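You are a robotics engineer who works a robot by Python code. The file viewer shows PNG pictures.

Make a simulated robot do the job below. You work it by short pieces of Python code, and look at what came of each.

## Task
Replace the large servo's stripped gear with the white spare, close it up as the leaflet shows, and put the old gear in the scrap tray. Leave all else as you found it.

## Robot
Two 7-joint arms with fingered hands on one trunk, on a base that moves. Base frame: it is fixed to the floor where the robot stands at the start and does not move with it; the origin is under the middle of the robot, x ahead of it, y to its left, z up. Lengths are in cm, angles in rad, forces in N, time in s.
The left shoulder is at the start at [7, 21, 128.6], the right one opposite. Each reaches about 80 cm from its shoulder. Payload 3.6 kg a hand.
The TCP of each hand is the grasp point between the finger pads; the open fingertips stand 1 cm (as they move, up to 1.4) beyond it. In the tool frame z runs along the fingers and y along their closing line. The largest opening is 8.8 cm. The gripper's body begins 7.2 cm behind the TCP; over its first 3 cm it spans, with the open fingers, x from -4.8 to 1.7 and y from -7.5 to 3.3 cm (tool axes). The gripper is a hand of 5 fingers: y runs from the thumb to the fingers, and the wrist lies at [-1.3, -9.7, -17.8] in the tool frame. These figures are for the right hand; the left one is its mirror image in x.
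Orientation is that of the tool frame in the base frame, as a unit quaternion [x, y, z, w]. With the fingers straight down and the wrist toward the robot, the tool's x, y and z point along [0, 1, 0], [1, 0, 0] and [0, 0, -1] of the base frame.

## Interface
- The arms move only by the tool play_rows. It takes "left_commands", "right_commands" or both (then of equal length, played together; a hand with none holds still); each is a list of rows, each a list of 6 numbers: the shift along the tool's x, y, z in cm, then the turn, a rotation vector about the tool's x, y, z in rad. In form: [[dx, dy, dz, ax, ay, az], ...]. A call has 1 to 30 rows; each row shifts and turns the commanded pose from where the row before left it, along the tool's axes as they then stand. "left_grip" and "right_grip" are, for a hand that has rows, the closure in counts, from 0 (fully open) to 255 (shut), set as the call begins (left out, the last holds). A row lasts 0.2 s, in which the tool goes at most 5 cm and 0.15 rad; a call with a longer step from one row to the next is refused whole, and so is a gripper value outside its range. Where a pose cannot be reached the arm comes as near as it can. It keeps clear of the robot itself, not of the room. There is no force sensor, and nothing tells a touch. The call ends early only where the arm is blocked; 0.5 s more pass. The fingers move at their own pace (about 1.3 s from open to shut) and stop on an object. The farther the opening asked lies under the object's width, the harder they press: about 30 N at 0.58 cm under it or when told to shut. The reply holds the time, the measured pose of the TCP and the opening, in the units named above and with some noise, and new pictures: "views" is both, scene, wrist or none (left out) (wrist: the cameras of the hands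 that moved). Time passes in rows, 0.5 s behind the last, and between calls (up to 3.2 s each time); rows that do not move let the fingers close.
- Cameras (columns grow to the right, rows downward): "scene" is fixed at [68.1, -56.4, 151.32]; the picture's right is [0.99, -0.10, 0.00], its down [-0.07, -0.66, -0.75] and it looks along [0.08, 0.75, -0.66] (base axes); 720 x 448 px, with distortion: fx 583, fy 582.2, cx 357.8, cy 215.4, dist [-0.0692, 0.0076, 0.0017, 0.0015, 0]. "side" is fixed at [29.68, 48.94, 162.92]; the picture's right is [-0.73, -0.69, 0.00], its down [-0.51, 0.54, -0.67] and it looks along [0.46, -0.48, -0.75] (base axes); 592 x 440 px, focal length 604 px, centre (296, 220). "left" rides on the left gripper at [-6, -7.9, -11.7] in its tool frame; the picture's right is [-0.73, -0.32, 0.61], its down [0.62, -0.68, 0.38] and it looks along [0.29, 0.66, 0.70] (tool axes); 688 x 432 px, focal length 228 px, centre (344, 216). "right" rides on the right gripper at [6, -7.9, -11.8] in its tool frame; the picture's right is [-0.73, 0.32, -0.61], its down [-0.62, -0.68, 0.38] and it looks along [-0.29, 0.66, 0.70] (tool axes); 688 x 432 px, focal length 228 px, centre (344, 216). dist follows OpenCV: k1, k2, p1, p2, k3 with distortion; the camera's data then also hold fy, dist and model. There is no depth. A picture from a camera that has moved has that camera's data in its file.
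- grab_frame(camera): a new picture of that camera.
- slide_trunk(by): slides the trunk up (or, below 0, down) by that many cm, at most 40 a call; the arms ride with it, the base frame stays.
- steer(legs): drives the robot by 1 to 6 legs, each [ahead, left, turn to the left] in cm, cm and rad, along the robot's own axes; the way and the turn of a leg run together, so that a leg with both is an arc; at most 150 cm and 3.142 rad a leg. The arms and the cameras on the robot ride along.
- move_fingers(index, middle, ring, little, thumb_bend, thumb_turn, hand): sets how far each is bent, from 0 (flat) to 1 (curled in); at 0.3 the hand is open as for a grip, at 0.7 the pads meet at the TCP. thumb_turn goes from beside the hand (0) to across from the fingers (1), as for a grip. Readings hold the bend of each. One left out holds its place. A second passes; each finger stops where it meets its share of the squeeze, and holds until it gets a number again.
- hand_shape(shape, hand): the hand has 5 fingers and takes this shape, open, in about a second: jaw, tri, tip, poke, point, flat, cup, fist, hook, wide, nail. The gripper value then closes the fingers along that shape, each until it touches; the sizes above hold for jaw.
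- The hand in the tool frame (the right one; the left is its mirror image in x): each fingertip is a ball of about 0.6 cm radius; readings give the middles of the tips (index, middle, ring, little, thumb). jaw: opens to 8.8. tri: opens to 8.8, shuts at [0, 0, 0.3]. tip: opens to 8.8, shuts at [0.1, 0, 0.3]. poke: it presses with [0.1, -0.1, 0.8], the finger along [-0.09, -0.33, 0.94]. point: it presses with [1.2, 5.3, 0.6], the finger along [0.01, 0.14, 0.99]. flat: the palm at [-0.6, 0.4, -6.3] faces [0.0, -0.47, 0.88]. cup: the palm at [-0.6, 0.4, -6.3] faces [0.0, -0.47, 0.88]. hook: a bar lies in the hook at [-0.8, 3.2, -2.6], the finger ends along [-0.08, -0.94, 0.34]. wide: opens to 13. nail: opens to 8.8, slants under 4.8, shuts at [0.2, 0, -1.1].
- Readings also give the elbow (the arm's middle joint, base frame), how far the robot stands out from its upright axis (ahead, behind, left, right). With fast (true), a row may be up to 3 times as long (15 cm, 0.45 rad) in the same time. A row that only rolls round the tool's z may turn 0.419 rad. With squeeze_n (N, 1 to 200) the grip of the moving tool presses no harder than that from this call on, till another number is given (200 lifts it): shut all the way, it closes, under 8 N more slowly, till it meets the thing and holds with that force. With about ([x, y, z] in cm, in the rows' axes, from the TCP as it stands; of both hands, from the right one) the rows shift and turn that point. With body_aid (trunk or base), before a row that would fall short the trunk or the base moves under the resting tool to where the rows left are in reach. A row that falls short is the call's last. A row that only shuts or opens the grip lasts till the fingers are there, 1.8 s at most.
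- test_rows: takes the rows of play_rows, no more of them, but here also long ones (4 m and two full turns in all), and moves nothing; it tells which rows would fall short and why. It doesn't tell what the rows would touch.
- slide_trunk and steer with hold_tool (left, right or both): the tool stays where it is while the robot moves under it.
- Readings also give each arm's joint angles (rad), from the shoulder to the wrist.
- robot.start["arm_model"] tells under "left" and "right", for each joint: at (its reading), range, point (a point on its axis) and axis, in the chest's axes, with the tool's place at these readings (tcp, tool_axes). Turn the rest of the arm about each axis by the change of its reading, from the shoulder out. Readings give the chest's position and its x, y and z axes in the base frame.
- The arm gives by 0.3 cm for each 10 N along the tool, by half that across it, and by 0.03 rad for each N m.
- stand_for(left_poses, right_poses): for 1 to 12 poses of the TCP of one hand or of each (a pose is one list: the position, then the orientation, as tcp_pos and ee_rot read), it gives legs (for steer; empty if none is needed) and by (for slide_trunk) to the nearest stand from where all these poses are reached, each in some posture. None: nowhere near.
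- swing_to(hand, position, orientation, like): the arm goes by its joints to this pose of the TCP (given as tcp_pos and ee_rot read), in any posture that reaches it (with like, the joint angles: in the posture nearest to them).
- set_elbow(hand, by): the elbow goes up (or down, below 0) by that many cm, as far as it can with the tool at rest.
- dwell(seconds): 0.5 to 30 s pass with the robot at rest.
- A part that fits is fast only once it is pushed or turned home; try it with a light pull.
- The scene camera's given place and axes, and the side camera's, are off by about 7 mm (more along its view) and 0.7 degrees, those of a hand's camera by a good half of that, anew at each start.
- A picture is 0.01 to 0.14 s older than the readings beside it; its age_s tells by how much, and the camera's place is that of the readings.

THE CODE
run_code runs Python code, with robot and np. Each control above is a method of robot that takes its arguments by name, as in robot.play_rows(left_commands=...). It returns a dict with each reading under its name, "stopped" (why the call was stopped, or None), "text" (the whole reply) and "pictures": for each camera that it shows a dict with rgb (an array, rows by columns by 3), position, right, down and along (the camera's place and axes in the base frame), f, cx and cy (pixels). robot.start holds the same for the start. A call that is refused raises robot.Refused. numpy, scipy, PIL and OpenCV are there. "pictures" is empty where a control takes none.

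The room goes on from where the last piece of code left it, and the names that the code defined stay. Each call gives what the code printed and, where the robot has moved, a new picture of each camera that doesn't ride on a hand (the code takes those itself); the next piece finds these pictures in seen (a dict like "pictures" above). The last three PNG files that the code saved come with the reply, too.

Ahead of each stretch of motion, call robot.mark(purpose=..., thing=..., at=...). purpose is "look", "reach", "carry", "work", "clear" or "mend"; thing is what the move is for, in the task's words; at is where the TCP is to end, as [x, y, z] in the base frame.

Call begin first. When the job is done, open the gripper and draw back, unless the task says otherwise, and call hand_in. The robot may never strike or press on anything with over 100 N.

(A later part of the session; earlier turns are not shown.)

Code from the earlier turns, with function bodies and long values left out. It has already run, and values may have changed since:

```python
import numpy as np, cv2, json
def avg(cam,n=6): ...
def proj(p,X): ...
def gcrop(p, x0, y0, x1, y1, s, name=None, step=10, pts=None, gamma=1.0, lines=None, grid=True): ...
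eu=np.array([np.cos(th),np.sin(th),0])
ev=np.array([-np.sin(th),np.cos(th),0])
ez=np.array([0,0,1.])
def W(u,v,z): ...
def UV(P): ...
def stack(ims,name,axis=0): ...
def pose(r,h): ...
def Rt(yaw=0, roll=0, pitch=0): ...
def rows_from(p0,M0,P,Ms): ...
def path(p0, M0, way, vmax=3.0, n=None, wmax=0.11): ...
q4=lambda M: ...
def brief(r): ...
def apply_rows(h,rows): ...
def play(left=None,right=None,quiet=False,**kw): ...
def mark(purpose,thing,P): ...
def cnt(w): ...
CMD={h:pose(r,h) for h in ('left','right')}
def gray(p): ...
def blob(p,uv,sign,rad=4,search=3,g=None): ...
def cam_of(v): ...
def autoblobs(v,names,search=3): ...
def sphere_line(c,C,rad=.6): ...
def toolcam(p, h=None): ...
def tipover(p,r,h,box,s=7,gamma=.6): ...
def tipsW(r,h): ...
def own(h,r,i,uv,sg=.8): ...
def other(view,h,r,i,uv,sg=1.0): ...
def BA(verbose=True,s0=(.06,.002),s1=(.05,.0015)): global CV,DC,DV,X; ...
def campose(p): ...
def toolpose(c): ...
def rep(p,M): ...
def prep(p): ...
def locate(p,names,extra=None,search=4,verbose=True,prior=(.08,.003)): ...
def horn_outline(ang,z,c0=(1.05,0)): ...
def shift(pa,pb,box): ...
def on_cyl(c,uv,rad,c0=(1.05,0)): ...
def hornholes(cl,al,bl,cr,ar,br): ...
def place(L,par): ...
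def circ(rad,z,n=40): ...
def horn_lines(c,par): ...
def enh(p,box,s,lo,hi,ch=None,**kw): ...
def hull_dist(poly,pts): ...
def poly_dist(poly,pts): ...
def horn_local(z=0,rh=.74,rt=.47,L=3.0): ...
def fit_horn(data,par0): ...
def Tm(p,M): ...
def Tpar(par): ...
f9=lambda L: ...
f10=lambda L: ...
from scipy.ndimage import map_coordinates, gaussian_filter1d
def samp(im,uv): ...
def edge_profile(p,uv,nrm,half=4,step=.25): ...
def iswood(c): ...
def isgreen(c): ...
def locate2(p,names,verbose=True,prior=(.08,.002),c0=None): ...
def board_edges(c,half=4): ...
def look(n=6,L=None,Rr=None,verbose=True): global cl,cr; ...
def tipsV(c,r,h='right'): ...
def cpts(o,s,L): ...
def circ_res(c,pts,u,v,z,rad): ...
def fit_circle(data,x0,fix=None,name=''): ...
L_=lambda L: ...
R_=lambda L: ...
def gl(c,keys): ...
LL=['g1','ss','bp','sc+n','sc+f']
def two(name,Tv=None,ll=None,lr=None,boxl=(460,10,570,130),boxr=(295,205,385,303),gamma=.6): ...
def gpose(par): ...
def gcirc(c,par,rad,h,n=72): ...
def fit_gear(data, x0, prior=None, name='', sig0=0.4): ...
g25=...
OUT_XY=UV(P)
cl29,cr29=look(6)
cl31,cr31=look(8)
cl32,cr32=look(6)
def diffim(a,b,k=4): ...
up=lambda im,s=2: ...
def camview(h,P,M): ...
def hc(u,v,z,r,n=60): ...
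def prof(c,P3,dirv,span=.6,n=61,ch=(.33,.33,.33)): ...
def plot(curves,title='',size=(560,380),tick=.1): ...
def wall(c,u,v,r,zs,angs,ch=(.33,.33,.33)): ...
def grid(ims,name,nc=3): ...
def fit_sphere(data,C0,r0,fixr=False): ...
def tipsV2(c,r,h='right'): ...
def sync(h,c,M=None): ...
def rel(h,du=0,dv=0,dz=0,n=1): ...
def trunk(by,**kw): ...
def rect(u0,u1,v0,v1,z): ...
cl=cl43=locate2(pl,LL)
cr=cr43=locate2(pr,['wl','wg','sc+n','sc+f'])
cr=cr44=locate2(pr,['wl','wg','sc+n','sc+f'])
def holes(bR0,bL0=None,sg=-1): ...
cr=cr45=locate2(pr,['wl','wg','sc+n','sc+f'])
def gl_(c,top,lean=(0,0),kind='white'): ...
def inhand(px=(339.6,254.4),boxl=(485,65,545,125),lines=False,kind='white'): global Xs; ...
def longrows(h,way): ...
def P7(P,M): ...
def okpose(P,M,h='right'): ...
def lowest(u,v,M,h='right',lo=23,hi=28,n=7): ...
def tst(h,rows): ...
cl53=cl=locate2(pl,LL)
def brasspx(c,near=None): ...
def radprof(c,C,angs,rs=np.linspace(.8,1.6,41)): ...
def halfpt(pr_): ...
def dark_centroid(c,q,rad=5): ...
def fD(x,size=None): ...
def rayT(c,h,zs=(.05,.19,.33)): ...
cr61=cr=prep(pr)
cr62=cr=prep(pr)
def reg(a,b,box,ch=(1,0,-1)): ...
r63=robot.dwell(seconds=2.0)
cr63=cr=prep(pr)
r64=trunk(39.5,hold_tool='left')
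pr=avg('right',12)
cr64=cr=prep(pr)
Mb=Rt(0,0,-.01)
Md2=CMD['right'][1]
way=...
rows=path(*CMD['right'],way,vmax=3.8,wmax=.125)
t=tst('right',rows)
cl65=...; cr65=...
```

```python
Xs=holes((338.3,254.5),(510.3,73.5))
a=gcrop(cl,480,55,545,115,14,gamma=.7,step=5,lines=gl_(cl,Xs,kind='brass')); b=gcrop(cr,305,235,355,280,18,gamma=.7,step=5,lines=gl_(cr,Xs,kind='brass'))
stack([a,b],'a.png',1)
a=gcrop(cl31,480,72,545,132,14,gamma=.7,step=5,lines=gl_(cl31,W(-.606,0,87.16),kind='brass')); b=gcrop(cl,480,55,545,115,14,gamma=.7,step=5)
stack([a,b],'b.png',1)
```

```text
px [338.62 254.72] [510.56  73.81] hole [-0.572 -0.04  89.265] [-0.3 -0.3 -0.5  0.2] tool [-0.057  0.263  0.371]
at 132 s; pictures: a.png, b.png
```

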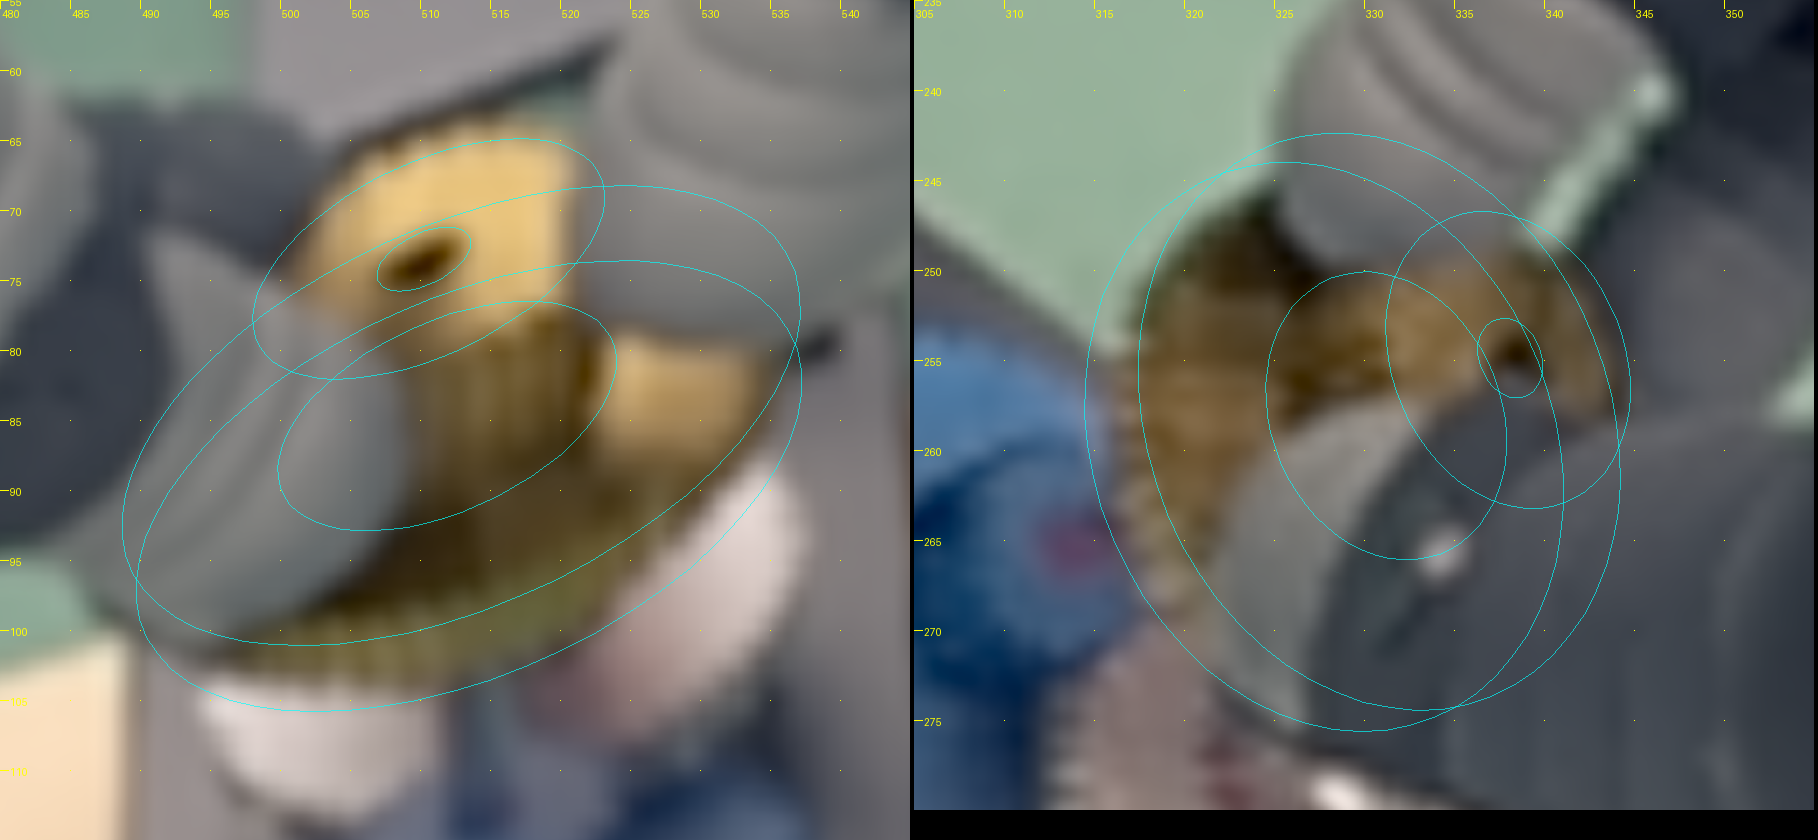

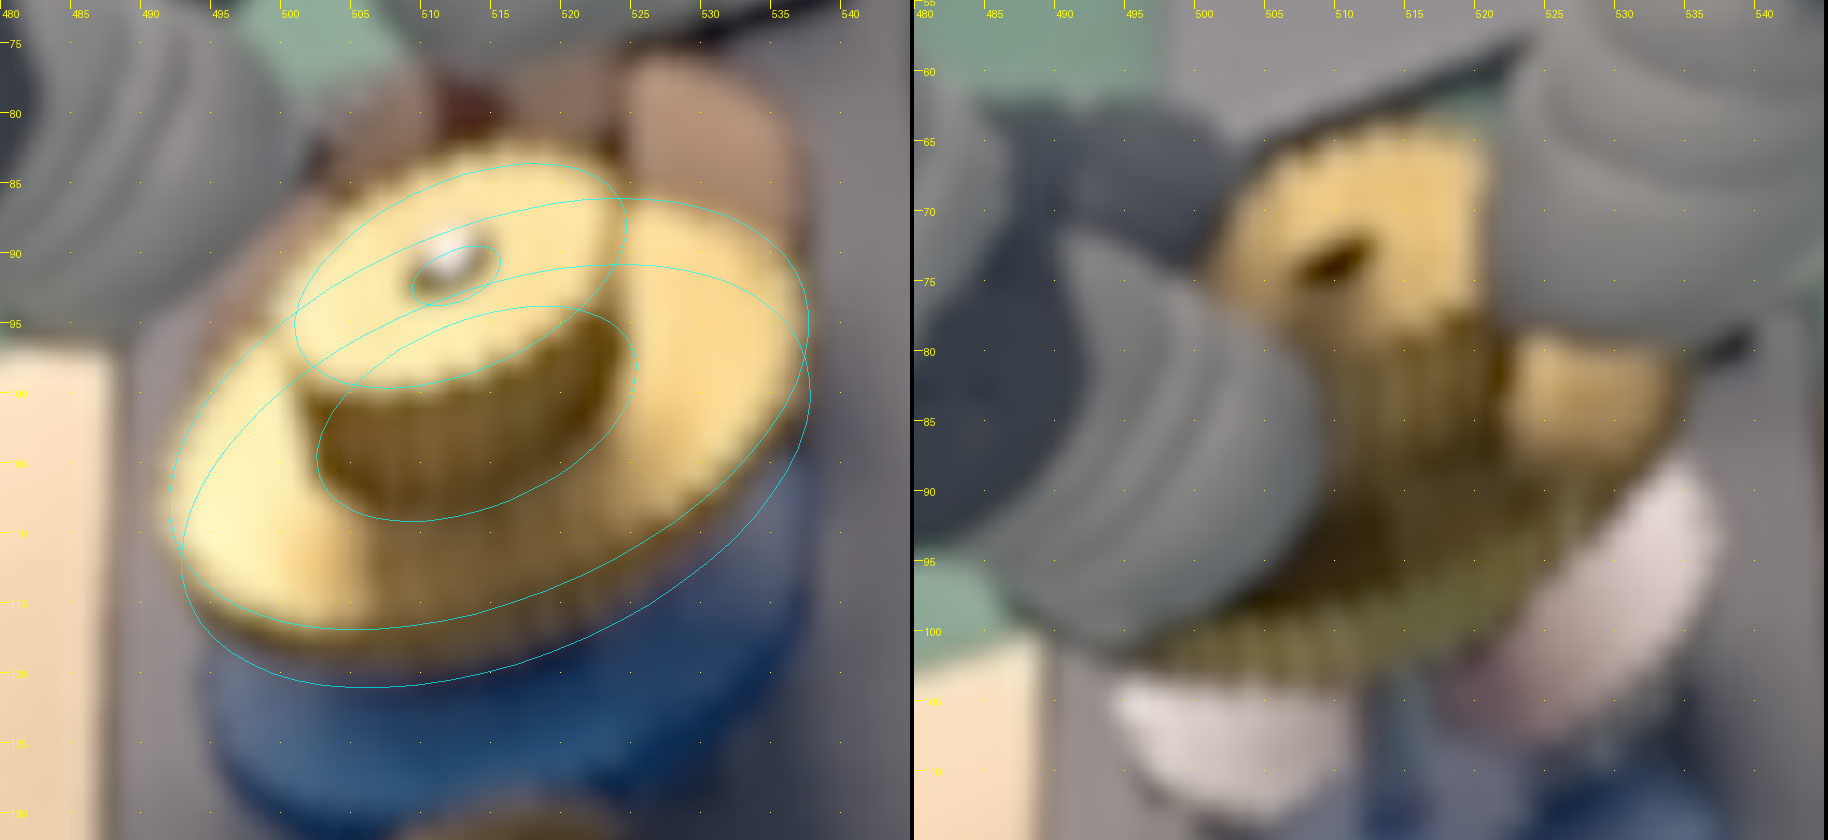

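```python
def gring(top,lean,r,h,ang):
    a=lean[0]*eu+lean[1]*ev+ez; a/=np.linalg.norm(a); e1=eu-a*(eu@a); e1/=np.linalg.norm(e1); e2=np.cross(a,e1)
    ang=np.atleast_1d(ang); return top-h*a+r*(np.outer(np.cos(ang),e1)+np.outer(np.sin(ang),e2))
def edge_pts(c,top,lean,r,h,angs,fn,span=3.0,minc=8):
    g=cv2.GaussianBlur(fn(c['rgbf']).astype(np.float32),(0,0),.6); out=[]
    for a_ in np.radians(angs):
        q=proj(c,gring(top,lean,r,h,[a_-.02,a_,a_+.02])); t=q[2]-q[0]; t/=np.linalg.norm(t); n=np.array([t[1],-t[0]]); cen=proj(c,gring(top,lean,0,h,0))[0]
        if n@(q[1]-cen)<0: n=-n
        s=np.arange(-span,span+.01,.1); v=np.mean([map_coordinates(g,[q[1,1]+s*n[1]+k*t[1],q[1,0]+s*n[0]+k*t[0]],order=3) for k in (-.8,0,.8)],0)
        d=-np.gradient(v,.1); i=np.argmax(d[3:-3])+3
        if d[i]>minc/2 and 3<i<len(s)-4: out.append(q[1]+s[i]*n)
    return np.array(out).reshape(-1,2)
yel=lambda im:(im[...,0]+im[...,1])/2-im[...,2]
yelN=lambda im:100*((im[...,0]*.8+im[...,1]*.2)-im[...,2])/(im.sum(-1)/3+25)
lum=lambda im:im.mean(-1)
def ring_res(c,top,lean,r,h,pts):
    if len(pts)==0: return np.zeros(0)
    L=proj(c,gring(top,lean,r,h,np.linspace(0,2*np.pi,181))); A=L[:-1];B=L[1:]; out=[]; cen=L[:-1].mean(0)
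    for q in pts:
        t=np.clip(((q-A)*(B-A)).sum(1)/((B-A)**2).sum(1),0,1); Pn=A+t[:,None]*(B-A); d=np.linalg.norm(Pn-q,axis=1); i=d.argmin(); out.append(d[i]*np.sign((q-Pn[i])@(Pn[i]-cen)))
    return np.array(out)
T0=W(-.606,0,87.16); BRM={'pt':(.6,0),'db':(1.15,1.2),'dt':(1.15,.84)}
def collect(c,top,spec,lean=(0,0)):
    return [(c,k,edge_pts(c,top,lean,*BRM[k],angs,fn)) for k,angs,fn in spec]
def showfit(data,top,lean,boxes,name,sc=14):
    ims=[]
    for c,box in boxes:
        pts=np.concatenate([d[2] for d in data if d[0] is c]); L=[proj(c,gring(top,lean,*BRM[k],np.linspace(0,2*np.pi,80))) for k in BRM]
        ims.append(gcrop(c,*box,sc,gamma=.7,step=5,pts=pts,lines=L))
    stack(ims,name,1)
specL=[('pt',np.arange(-40,50,8),yelN),('pt',np.arange(195,235,8),lum),('db',np.arange(140,270,6),yelN)]
specR=[('dt',np.arange(125,150,5),yelN),('db',np.arange(155,240,6),yelN),('pt',np.arange(0,50,8),yelN)]
dref=collect(cl31,T0,specL[1:])+collect(cr32,T0,specR)+collect(cr29,T0,specR[:2])
for c,k,pts in dref: print(c['cam'],k,len(pts),ring_res(c,T0,(0,0),*BRM[k],pts).round(1))
showfit(dref,T0,(0,0),[(cl31,(485,75,545,130)),(cr32,(315,235,365,285))],'a.png')
dcur=collect(cl65,Xs,specL)+collect(cr65,Xs,specR)
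for c,k,pts in dcur: print(c['cam'],k,len(pts),ring_res(c,Xs,(0,0),*BRM[k],pts).round(1))
showfit(dcur,Xs,(0,0),[(cl65,(485,58,545,113)),(cr65,(305,235,355,285))],'b.png')
```

```text
left pt 5 [ 0.1  0.  -0.1 -0.1 -0.2]
left db 22 [-0.5 -0.7 -0.4 -0.1  0.3  0.5  0.7  0.8  0.8  0.8  0.5  0.1 -0.1 -0.8 -1.  -1.  -0.9 -0.7 -0.4  0.1  0.5  0.8]
right dt 5 [0.5 0.5 0.5 0.6 0.6]
right db 15 [ 0.8  0.6  0.1 -0.2 -0.4 -0.5 -0.8 -0.9 -0.8 -0.7 -0.8 -0.6 -0.6 -0.4  0. ]
right pt 7 [-0.9 -0.7 -0.7 -0.7 -0.6 -0.4 -0.2]
right dt 5 [-0.2 -0.1 -0.1 -0.1  0.1]
right db 15 [ 0.3  0.2 -0.3 -0.4 -0.5 -0.7 -0.8 -0.9 -1.  -1.1 -0.9 -0.8 -1.  -0.4 -0.4]
left pt 12 [1.2 1.6 2.2 2.3 2.3 2.3 2.4 2.3 1.7 1.3 0.7 0.2]
left pt 5 [-0.4 -0.1  0.2  0.5  0.3]
left db 22 [-1.2 -1.3 -1.4 -1.4 -1.  -0.5  0.2  0.5  0.1 -0.2  0.2  0.1 -1.1 -1.5 -1.4 -1.8 -1.9 -1.6 -1.4 -1.2 -1.2 -1.1]
right dt 0 []
right db 15 [-2.1 -2.1 -1.9 -1.8 -1.6 -1.5 -1.7 -1.8 -1.1 -0.8 -1.  -0.8 -0.4  0.2  0.4]
right pt 7 [-1.2 -0.7 -0.4 -0.4 -0.5 -0.7 -0.8]
at 132 s; pictures: a.png, b.png
```

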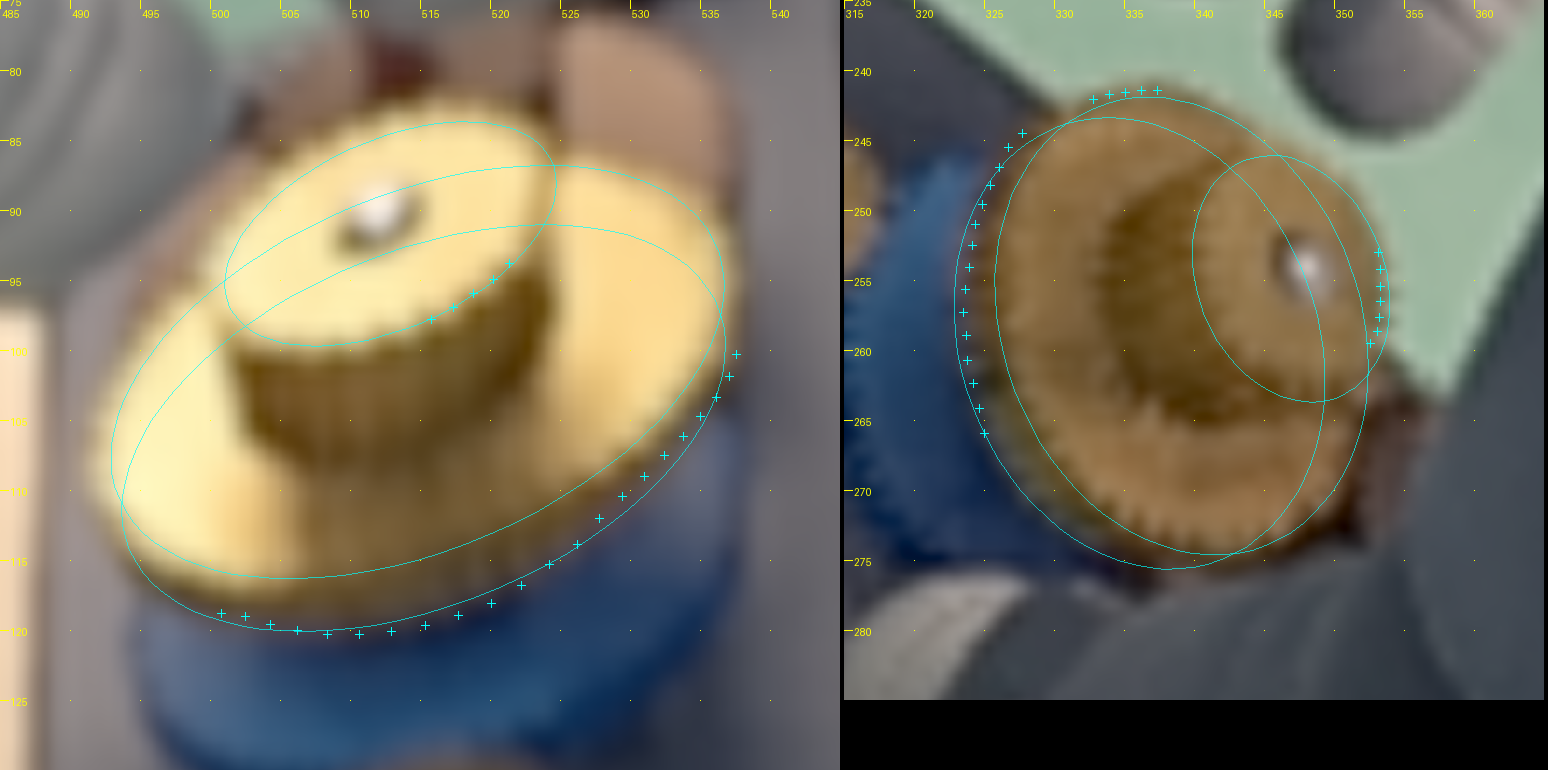

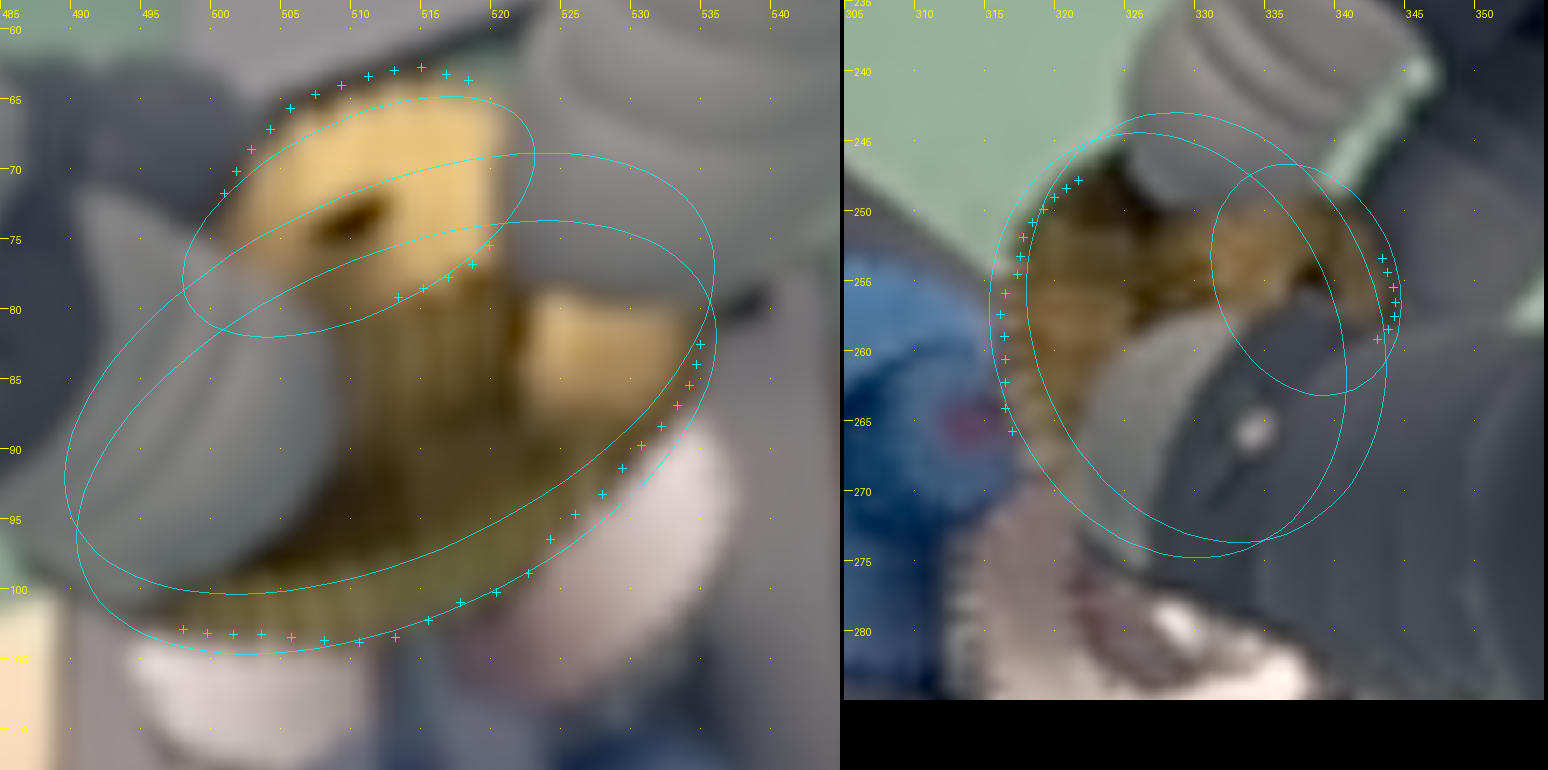

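```python
r66=play(right=rel('right',-.09,-.01,-.3)+rel('right',-.04,0,-.25))
cl66,cr66=look(14,Rr=['wl','wg','sc+n','sc+f'])
Xs=holes((338.3,254.5),proj(cl,toolpose(cr)[0]+toolpose(cr)[1]@np.array([-.057,.263,.371]))[0])
def bl_(c,top,lean=(0,0)): return [proj(c,gring(top,lean,*k,np.linspace(0,2*np.pi,80))) for k in [(.16,0),(.6,0),(1.15,.84),(1.15,1.2)]]
Tp=W(-.606,0,UV(Xs)[2])
a=gcrop(cl,480,60,545,120,14,gamma=.7,step=5,lines=bl_(cl,Tp)); b=gcrop(cr,305,235,355,280,18,gamma=.7,step=5,lines=bl_(cr,Tp))
stack([a,b],'a.png',1)
a=gcrop(cl,480,60,545,120,14,gamma=.7,step=5); b=gcrop(cr,305,235,355,280,18,gamma=.7,step=5)
stack([a,b],'b.png',1)
```

```text
t 132.9 trunk [20.18, -4.0, 121.52]
left uvz [-12.55   9.55  89.18] err [-0.02  0.06 -0.1 ] rot err [-0.002 -0.004 -0.003] w 2.99 tips [[-0.73, 2.03, 0.4], [0.73, 2.01, 0.3], [-0.01, -2.23, 0.18]] q [ 1.5   0.78 -1.93  1.36  1.93 -0.56 -0.51]
right uvz [-0.74 -0.35 89.09] err [ 0.01 -0.09  0.04] rot err [-0.003 -0.001  0.   ] w 0.67 tips [[0.69, 0.75, 0.36], [-0.7, 1.06, 0.28], [0.04, -1.06, 0.28]] q [ 1.53  0.04 -2.    1.61 -2.33  1.25 -1.27]
loc left d [-0.039 -0.004 -0.023  0.001 -0.001 -0.001] edges 76 rms 0.21 {'g1': [-0.1, 0.0], 'ss': [0.2, 0.1], 'bp': [-0.0, 0.4], 'sc+n': [0.9, -0.3], 'sc+f': [-0.1, -0.1]}
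   tool uvz [-12.435   9.602  89.155] rot [ 0.0008 -0.0039  0.8708]
loc right d [ 0.103  0.054  0.09   0.001 -0.001  0.   ] edges 64 rms 0.45 {'wl': [-0.1, -0.0], 'sc+n': [-0.5, -0.4], 'sc+f': [-0.3, -0.2]}
   tool uvz [-0.763 -0.313 89.179] rot [-0.0127  0.0004 -0.0007]
px [338.57 254.84] [512.05  81.04] hole [-0.708 -0.056 88.807] [-0.3 -0.4 -0.5  0.2] tool [-0.055  0.252  0.375]
at 133 s; pictures: scene, side, a.png, b.png
```

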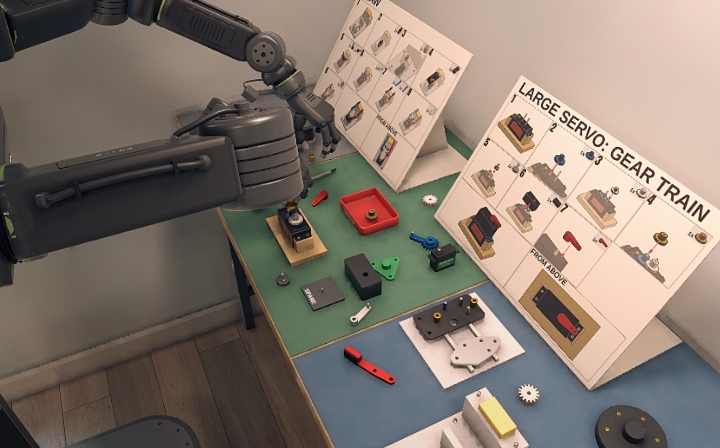

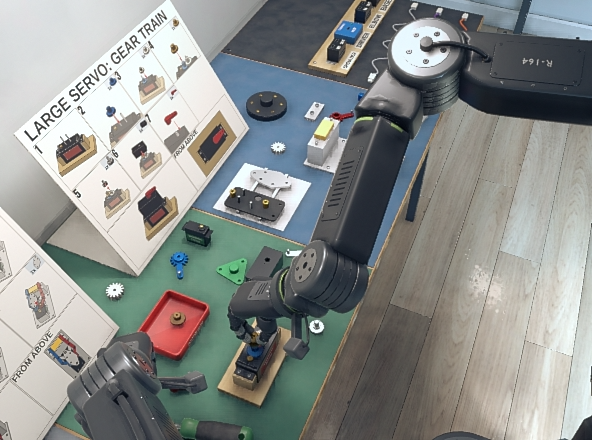

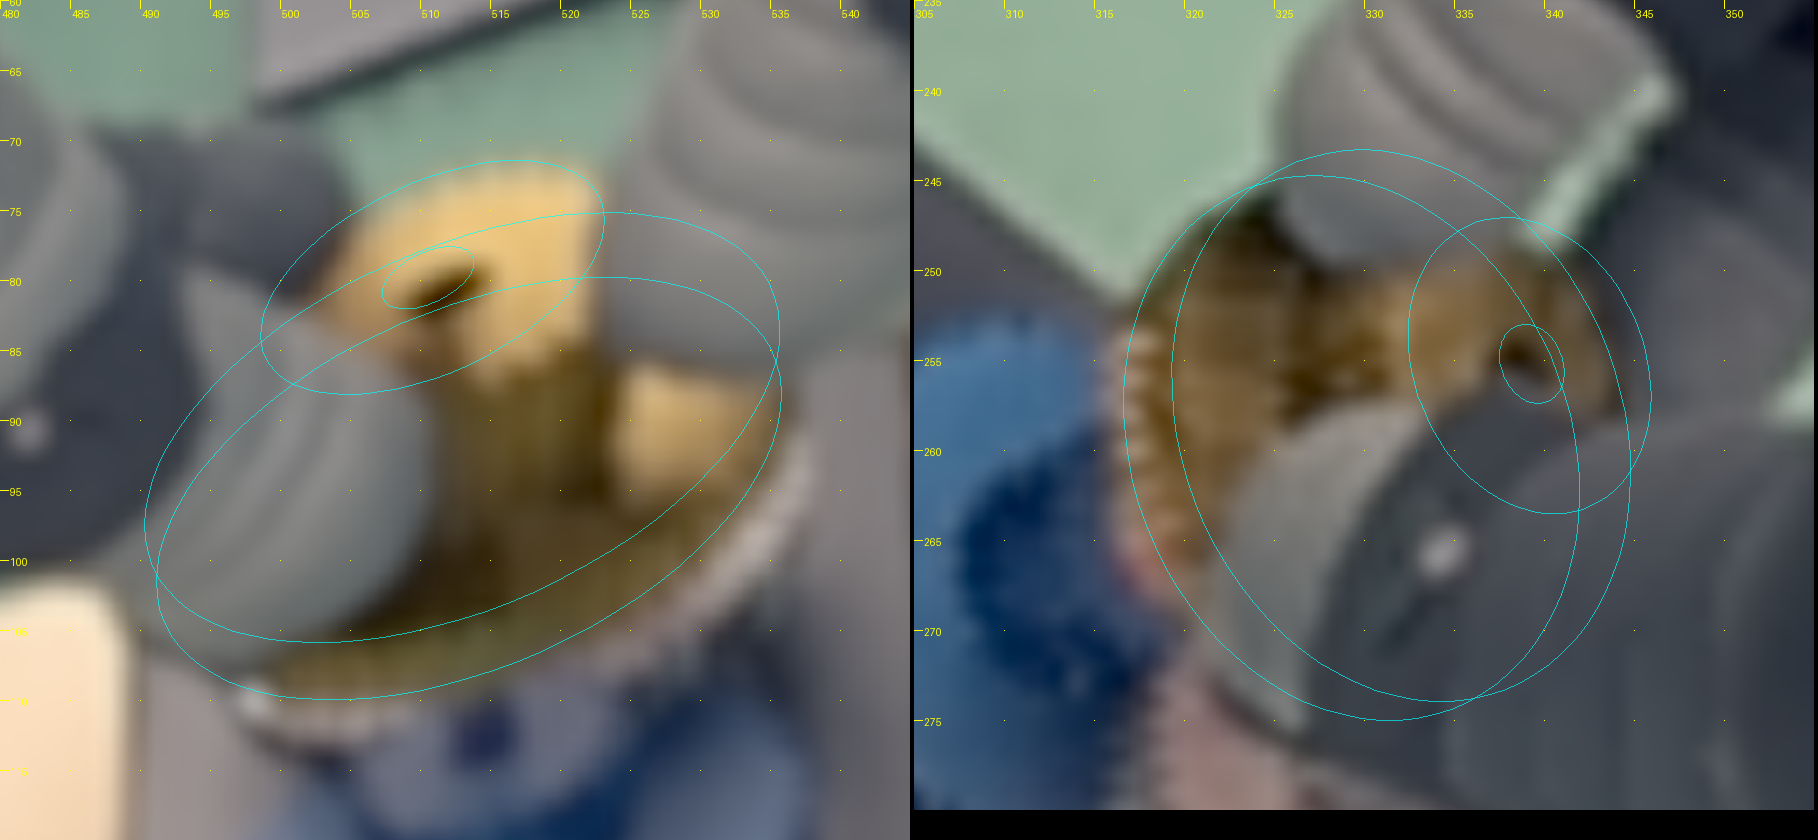

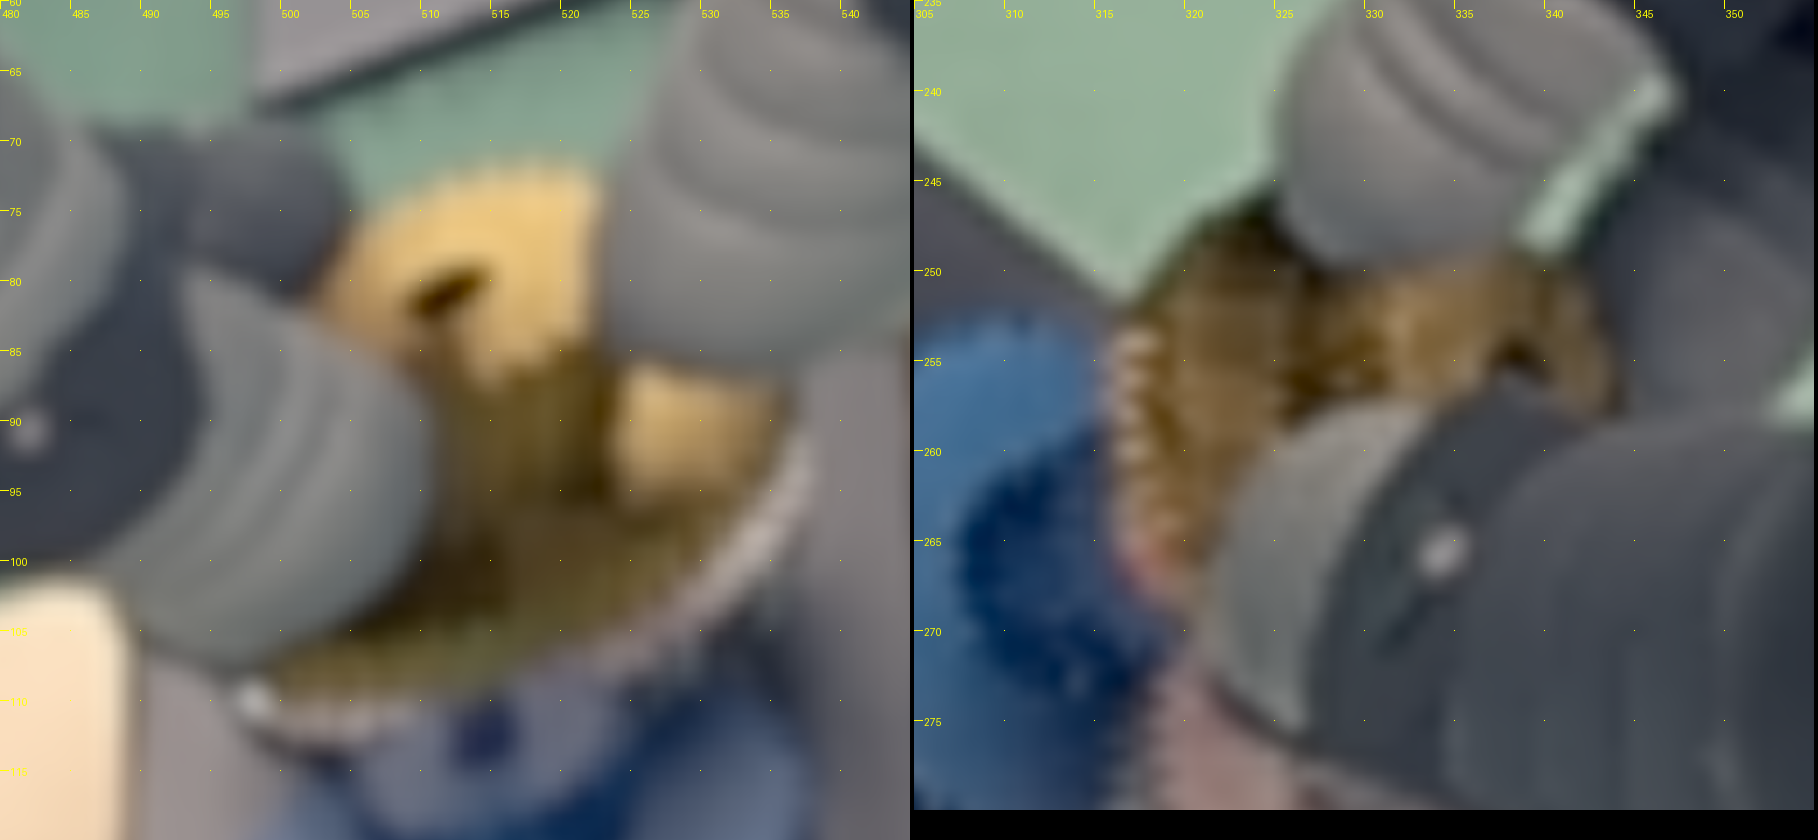

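```python
def brasslook():
    global Xs
    look(12,Rr=['wl','wg','sc+n','sc+f'])
    Xs=holes((338.5,254.7),proj(cl,toolpose(cr)[0]+toolpose(cr)[1]@np.array([-.057,.263,.371]))[0])
    Tp=W(-.606,0,UV(Xs)[2])
    a=gcrop(cl,480,60,545,120,14,gamma=.7,step=5,lines=bl_(cl,Tp)[2:]); b=gcrop(cr,305,235,355,280,18,gamma=.7,step=5,lines=bl_(cr,Tp)[2:])
    stack([a,b],'a.png',1); return cl,cr
r67=trunk(-.55)
cl67,cr67=brasslook()
```

```text
t 133.7 trunk [20.12, -3.96, 121.28]
left uvz [-12.44   9.52  88.68] err [ 0.08  0.03 -0.05] rot err [-0.001 -0.005  0.002] w 2.99 tips [[-0.73, 2.03, 0.4], [0.73, 2.01, 0.3], [-0.01, -2.23, 0.18]] q [ 1.48  0.78 -1.92  1.36  1.92 -0.56 -0.51]
right uvz [-0.79 -0.43 88.62] err [-0.04 -0.17  0.12] rot err [-0.003 -0.001  0.   ] w 0.73 tips [[0.68, 0.64, 0.27], [-0.7, 0.98, 0.25], [0.01, -0.75, 0.19]] q [ 1.53  0.03 -2.01  1.61 -2.33  1.24 -1.27]
loc left d [-0.011  0.111 -0.035  0.002 -0.002 -0.002] edges 76 rms 0.21 {'g1': [-0.1, -0.1], 'ss': [0.1, 0.3], 'bp': [0.0, 0.2], 'sc+n': [0.9, 0.0], 'sc+f': [-0.2, -0.1]}
   tool uvz [-12.379   9.585  88.664] rot [ 0.0007 -0.0026  0.8708]
loc right d [-0.028 -0.045  0.008  0.     0.    -0.001] edges 64 rms 0.53 {'wl': [-0.1, 0.0], 'sc+n': [-0.9, -0.6], 'sc+f': [-0.6, -0.3]}
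   tool uvz [-0.806 -0.309 88.576] rot [-0.0116  0.0002 -0.0006]
px [341.7  252.24] [513.01  83.68] hole [-0.877 -0.056 88.435] [-1.8 -2.  -3.   0.9] tool [0.071 0.252 0.144]
at 134 s; pictures: scene, side, a.png
```

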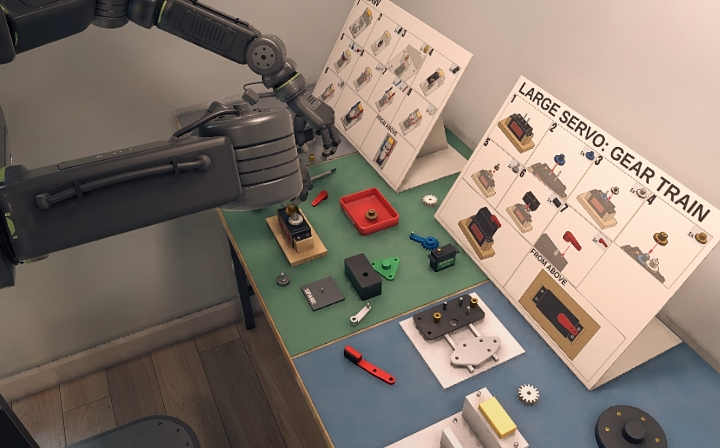

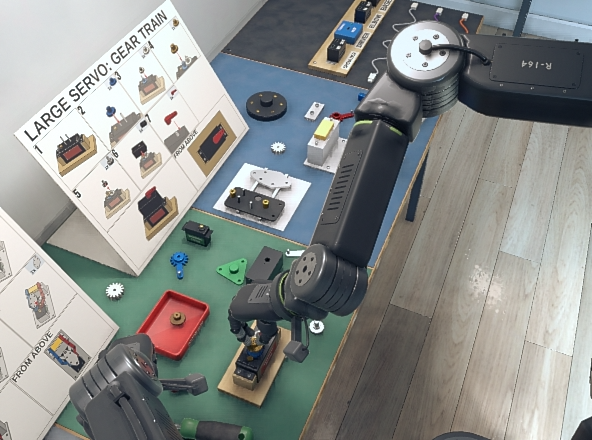

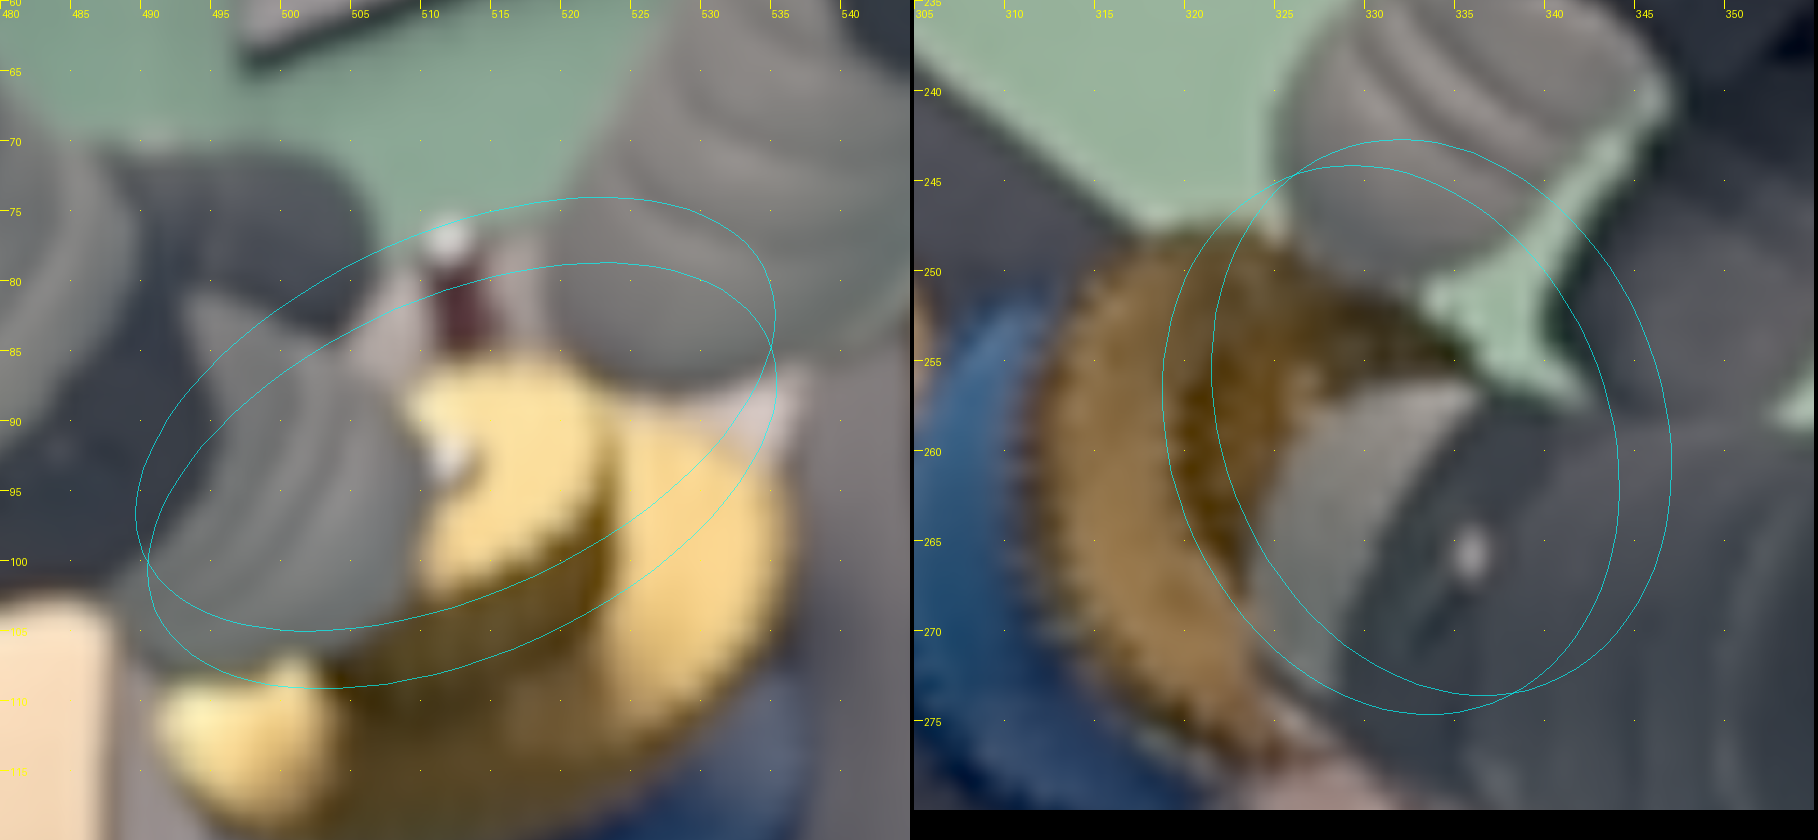

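```python
a=gcrop(cl,480,70,545,130,14,gamma=.7,step=5,lines=bl_(cl,T0)); b=gcrop(cr,300,238,350,288,16.8,gamma=.7,step=5,lines=bl_(cr,T0))
stack([a,b],'a.png',1)
print(g25, OUT_XY)
for c in (cr43,cr44,cr45,cl43,cl53): print(proj(c,[W(9.09,-5.83,81.96),W(9.09,-5.83,80.0)]).round(1).tolist())
OUTM=[(.38,0),(.38,1.2),(.59,1.2),(1.16,1.46),(1.16,2.05)]
def ol_(c,top,lean=(0,0)): return [proj(c,gring(top,lean,*k,np.linspace(0,2*np.pi,80))) for k in OUTM]
To=W(9.09,-5.83,82.03)
ims=[]
for c in (cr44,cl53):
    q=proj(c,To-ez)[0]; ims.append(gcrop(c,q[0]-30,q[1]-30,q[0]+30,q[1]+30,15,gamma=.9,step=5,lines=ol_(c,To)))
stack(ims,'b.png',1)
```

```text
[ 1.33004787  0.06280967 87.69664771 -0.02119555  0.09859134] [ 9.08819201 -5.82731896 81.96182188]
[[220.9, 274.3], [212.7, 281.6]]
[[225.0, 266.9], [215.9, 275.3]]
[[227.3, 267.9], [217.7, 276.5]]
[[604.8, 57.1], [600.7, 75.8]]
[[612.1, 23.7], [607.1, 46.7]]
at 134 s; pictures: a.png, b.png
```

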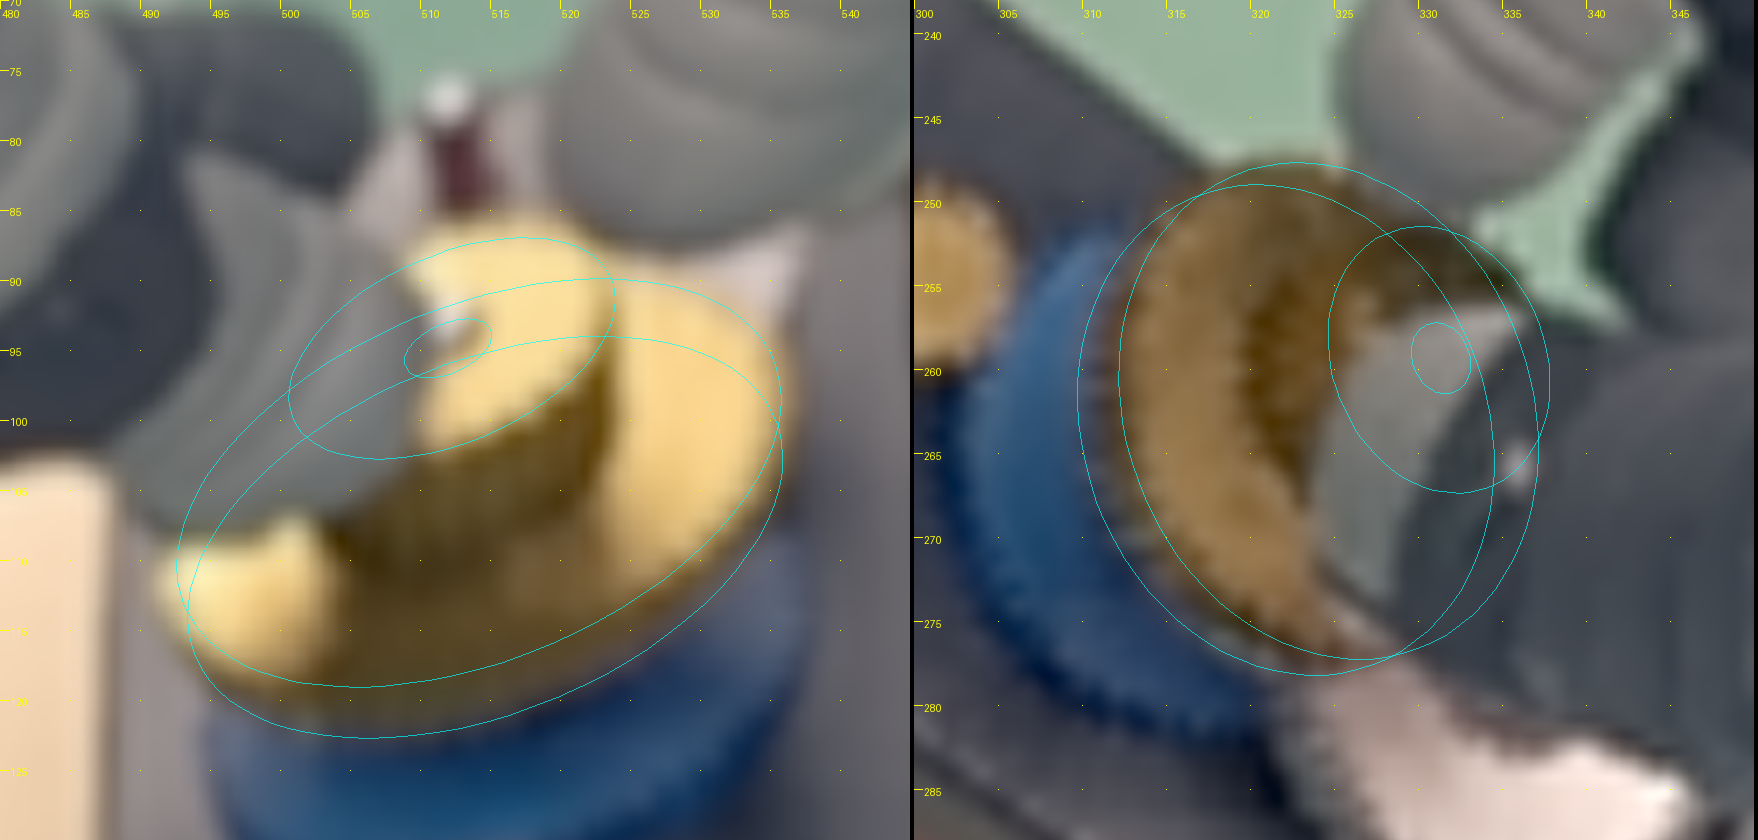

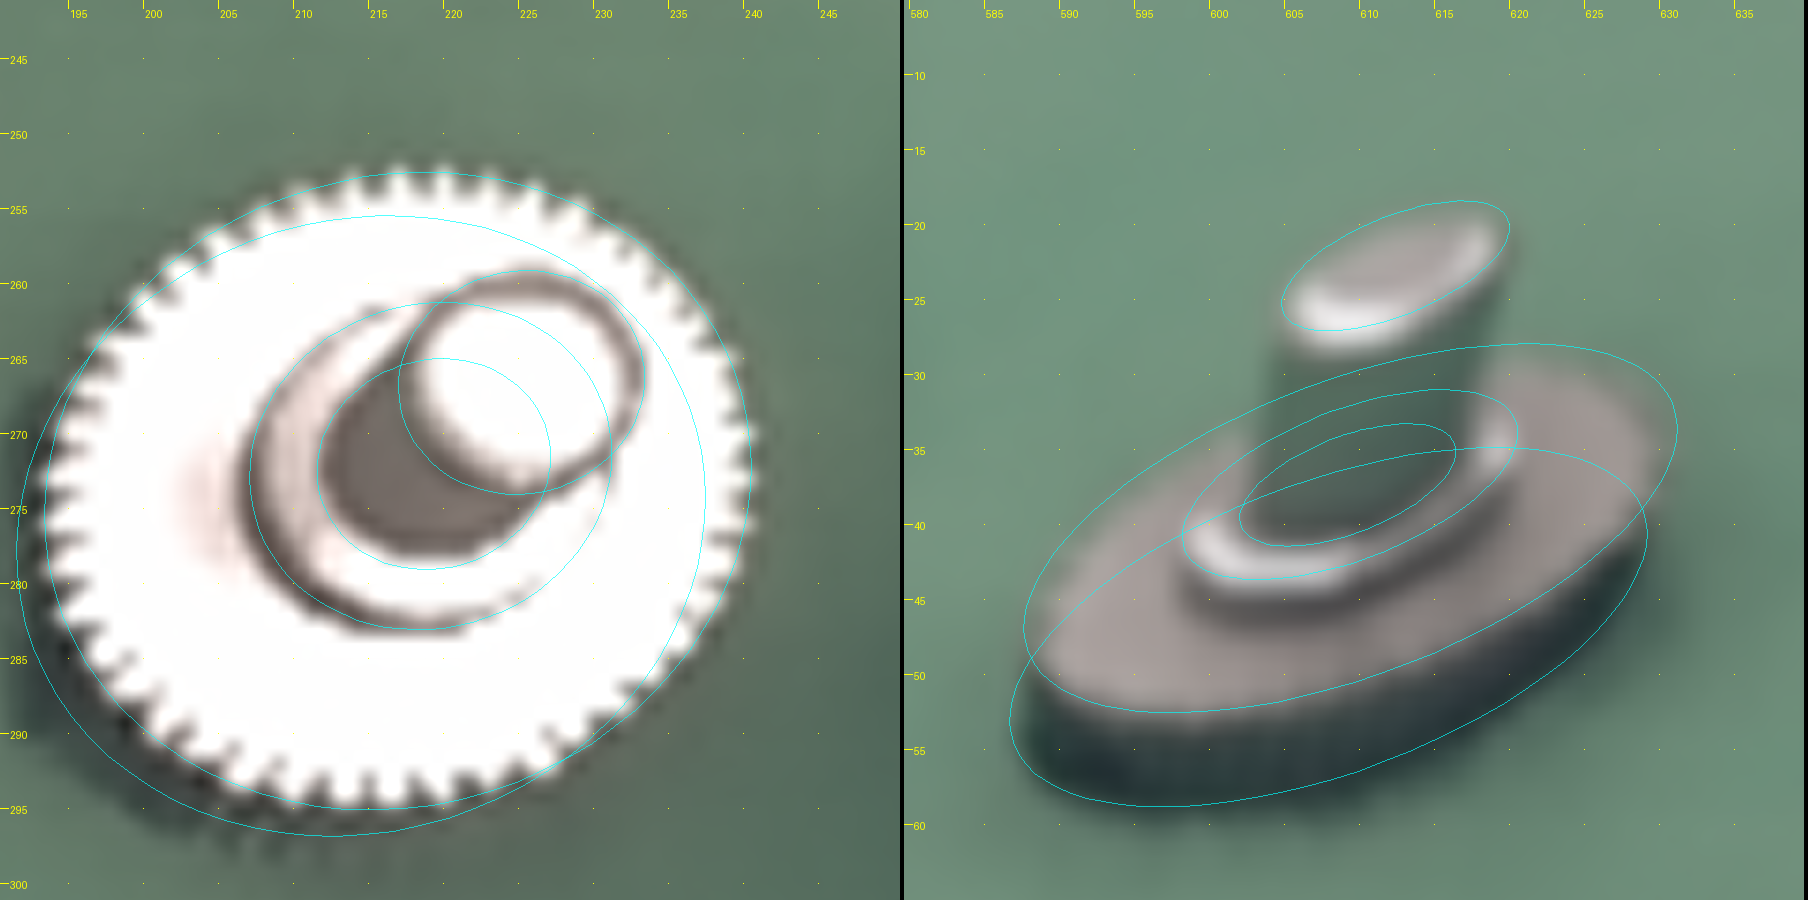

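```python
Mo=Rt(0,0,-.08)
sync('right',cr)
mark('reach','output gear',W(9.09,-6.16,81.84))
way=[(W(-.5,-.5,89.6),Mb),(W(5.5,-4.2,89.0),Rt(0,0,-.05)),(W(8.9,-6.05,85.5),Mo),(W(9.09,-6.16,83.4),Mo)]
rows=path(*CMD['right'],way,vmax=2.8)
print(len(rows),tst('right',rows))
r68=play(right=rows,right_grip=cnt(1.55))
pl=avg('left',10); pr=avg('right',10)
cl=cl68=locate2(pl,LL); cr=cr68=locate2(pr,['wl','wg','sc+n','sc+f'])
To=W(9.09,-5.83,82.0)
a=gcrop(cl,570,0,650,70,11,gamma=.8,step=5,lines=ol_(cl,To)); b=gcrop(cr,295,225,365,295,11,gamma=.7,step=5,lines=ol_(cr,To))
stack([a,b],'a.png',1)
a=gcrop(cl,480,65,545,140,11,gamma=.8,step=5); b=gcrop(cr,100,20,260,170,5.5,gamma=.7,step=10)
stack([a,b],'b.png',1)
```

```text
8 every row is in reach
t 135.8 trunk [20.1, -4.0, 120.9]
left uvz [-12.43   9.56  88.66] err [ 0.09  0.07 -0.07] rot err [-0.001 -0.005  0.002] w 2.99 tips [[-0.73, 2.03, 0.4], [0.73, 2.01, 0.3], [-0.01, -2.23, 0.18]] q [ 1.49  0.78 -1.91  1.36  1.92 -0.56 -0.51]
right uvz [ 9.1  -6.11 83.31] err [ 0.01  0.05 -0.09] rot err [-0.002 -0.001 -0.002] w 1.27 tips [[0.64, 1.41, 0.22], [-0.68, 1.3, 0.29], [-0.04, -1.38, 0.37]] q [ 1.54  0.22 -2.26  1.98 -2.65  1.3  -0.93]
loc left d [ 0.     0.112 -0.039  0.001 -0.002 -0.002] edges 80 rms 0.17 {'g1': [0.0, -0.0], 'ss': [0.1, 0.0], 'bp': [0.1, 0.5], 'sc+n': [0.9, -0.1], 'sc+f': [0.3, -0.0]}
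   tool uvz [-12.37    9.62   88.644] rot [ 0.0002 -0.0029  0.8707]
loc right d [ 0.     0.015 -0.13  -0.     0.     0.001] edges 65 rms 0.14 {'wl': [2.1, -1.5], 'sc+n': [-0.6, 0.5], 'sc+f': [-0.3, 0.9]}
   tool uvz [ 9.17  -6.162 83.554] rot [-0.0822  0.0005 -0.0041]
at 136 s; pictures: scene, side, a.png, b.png
```

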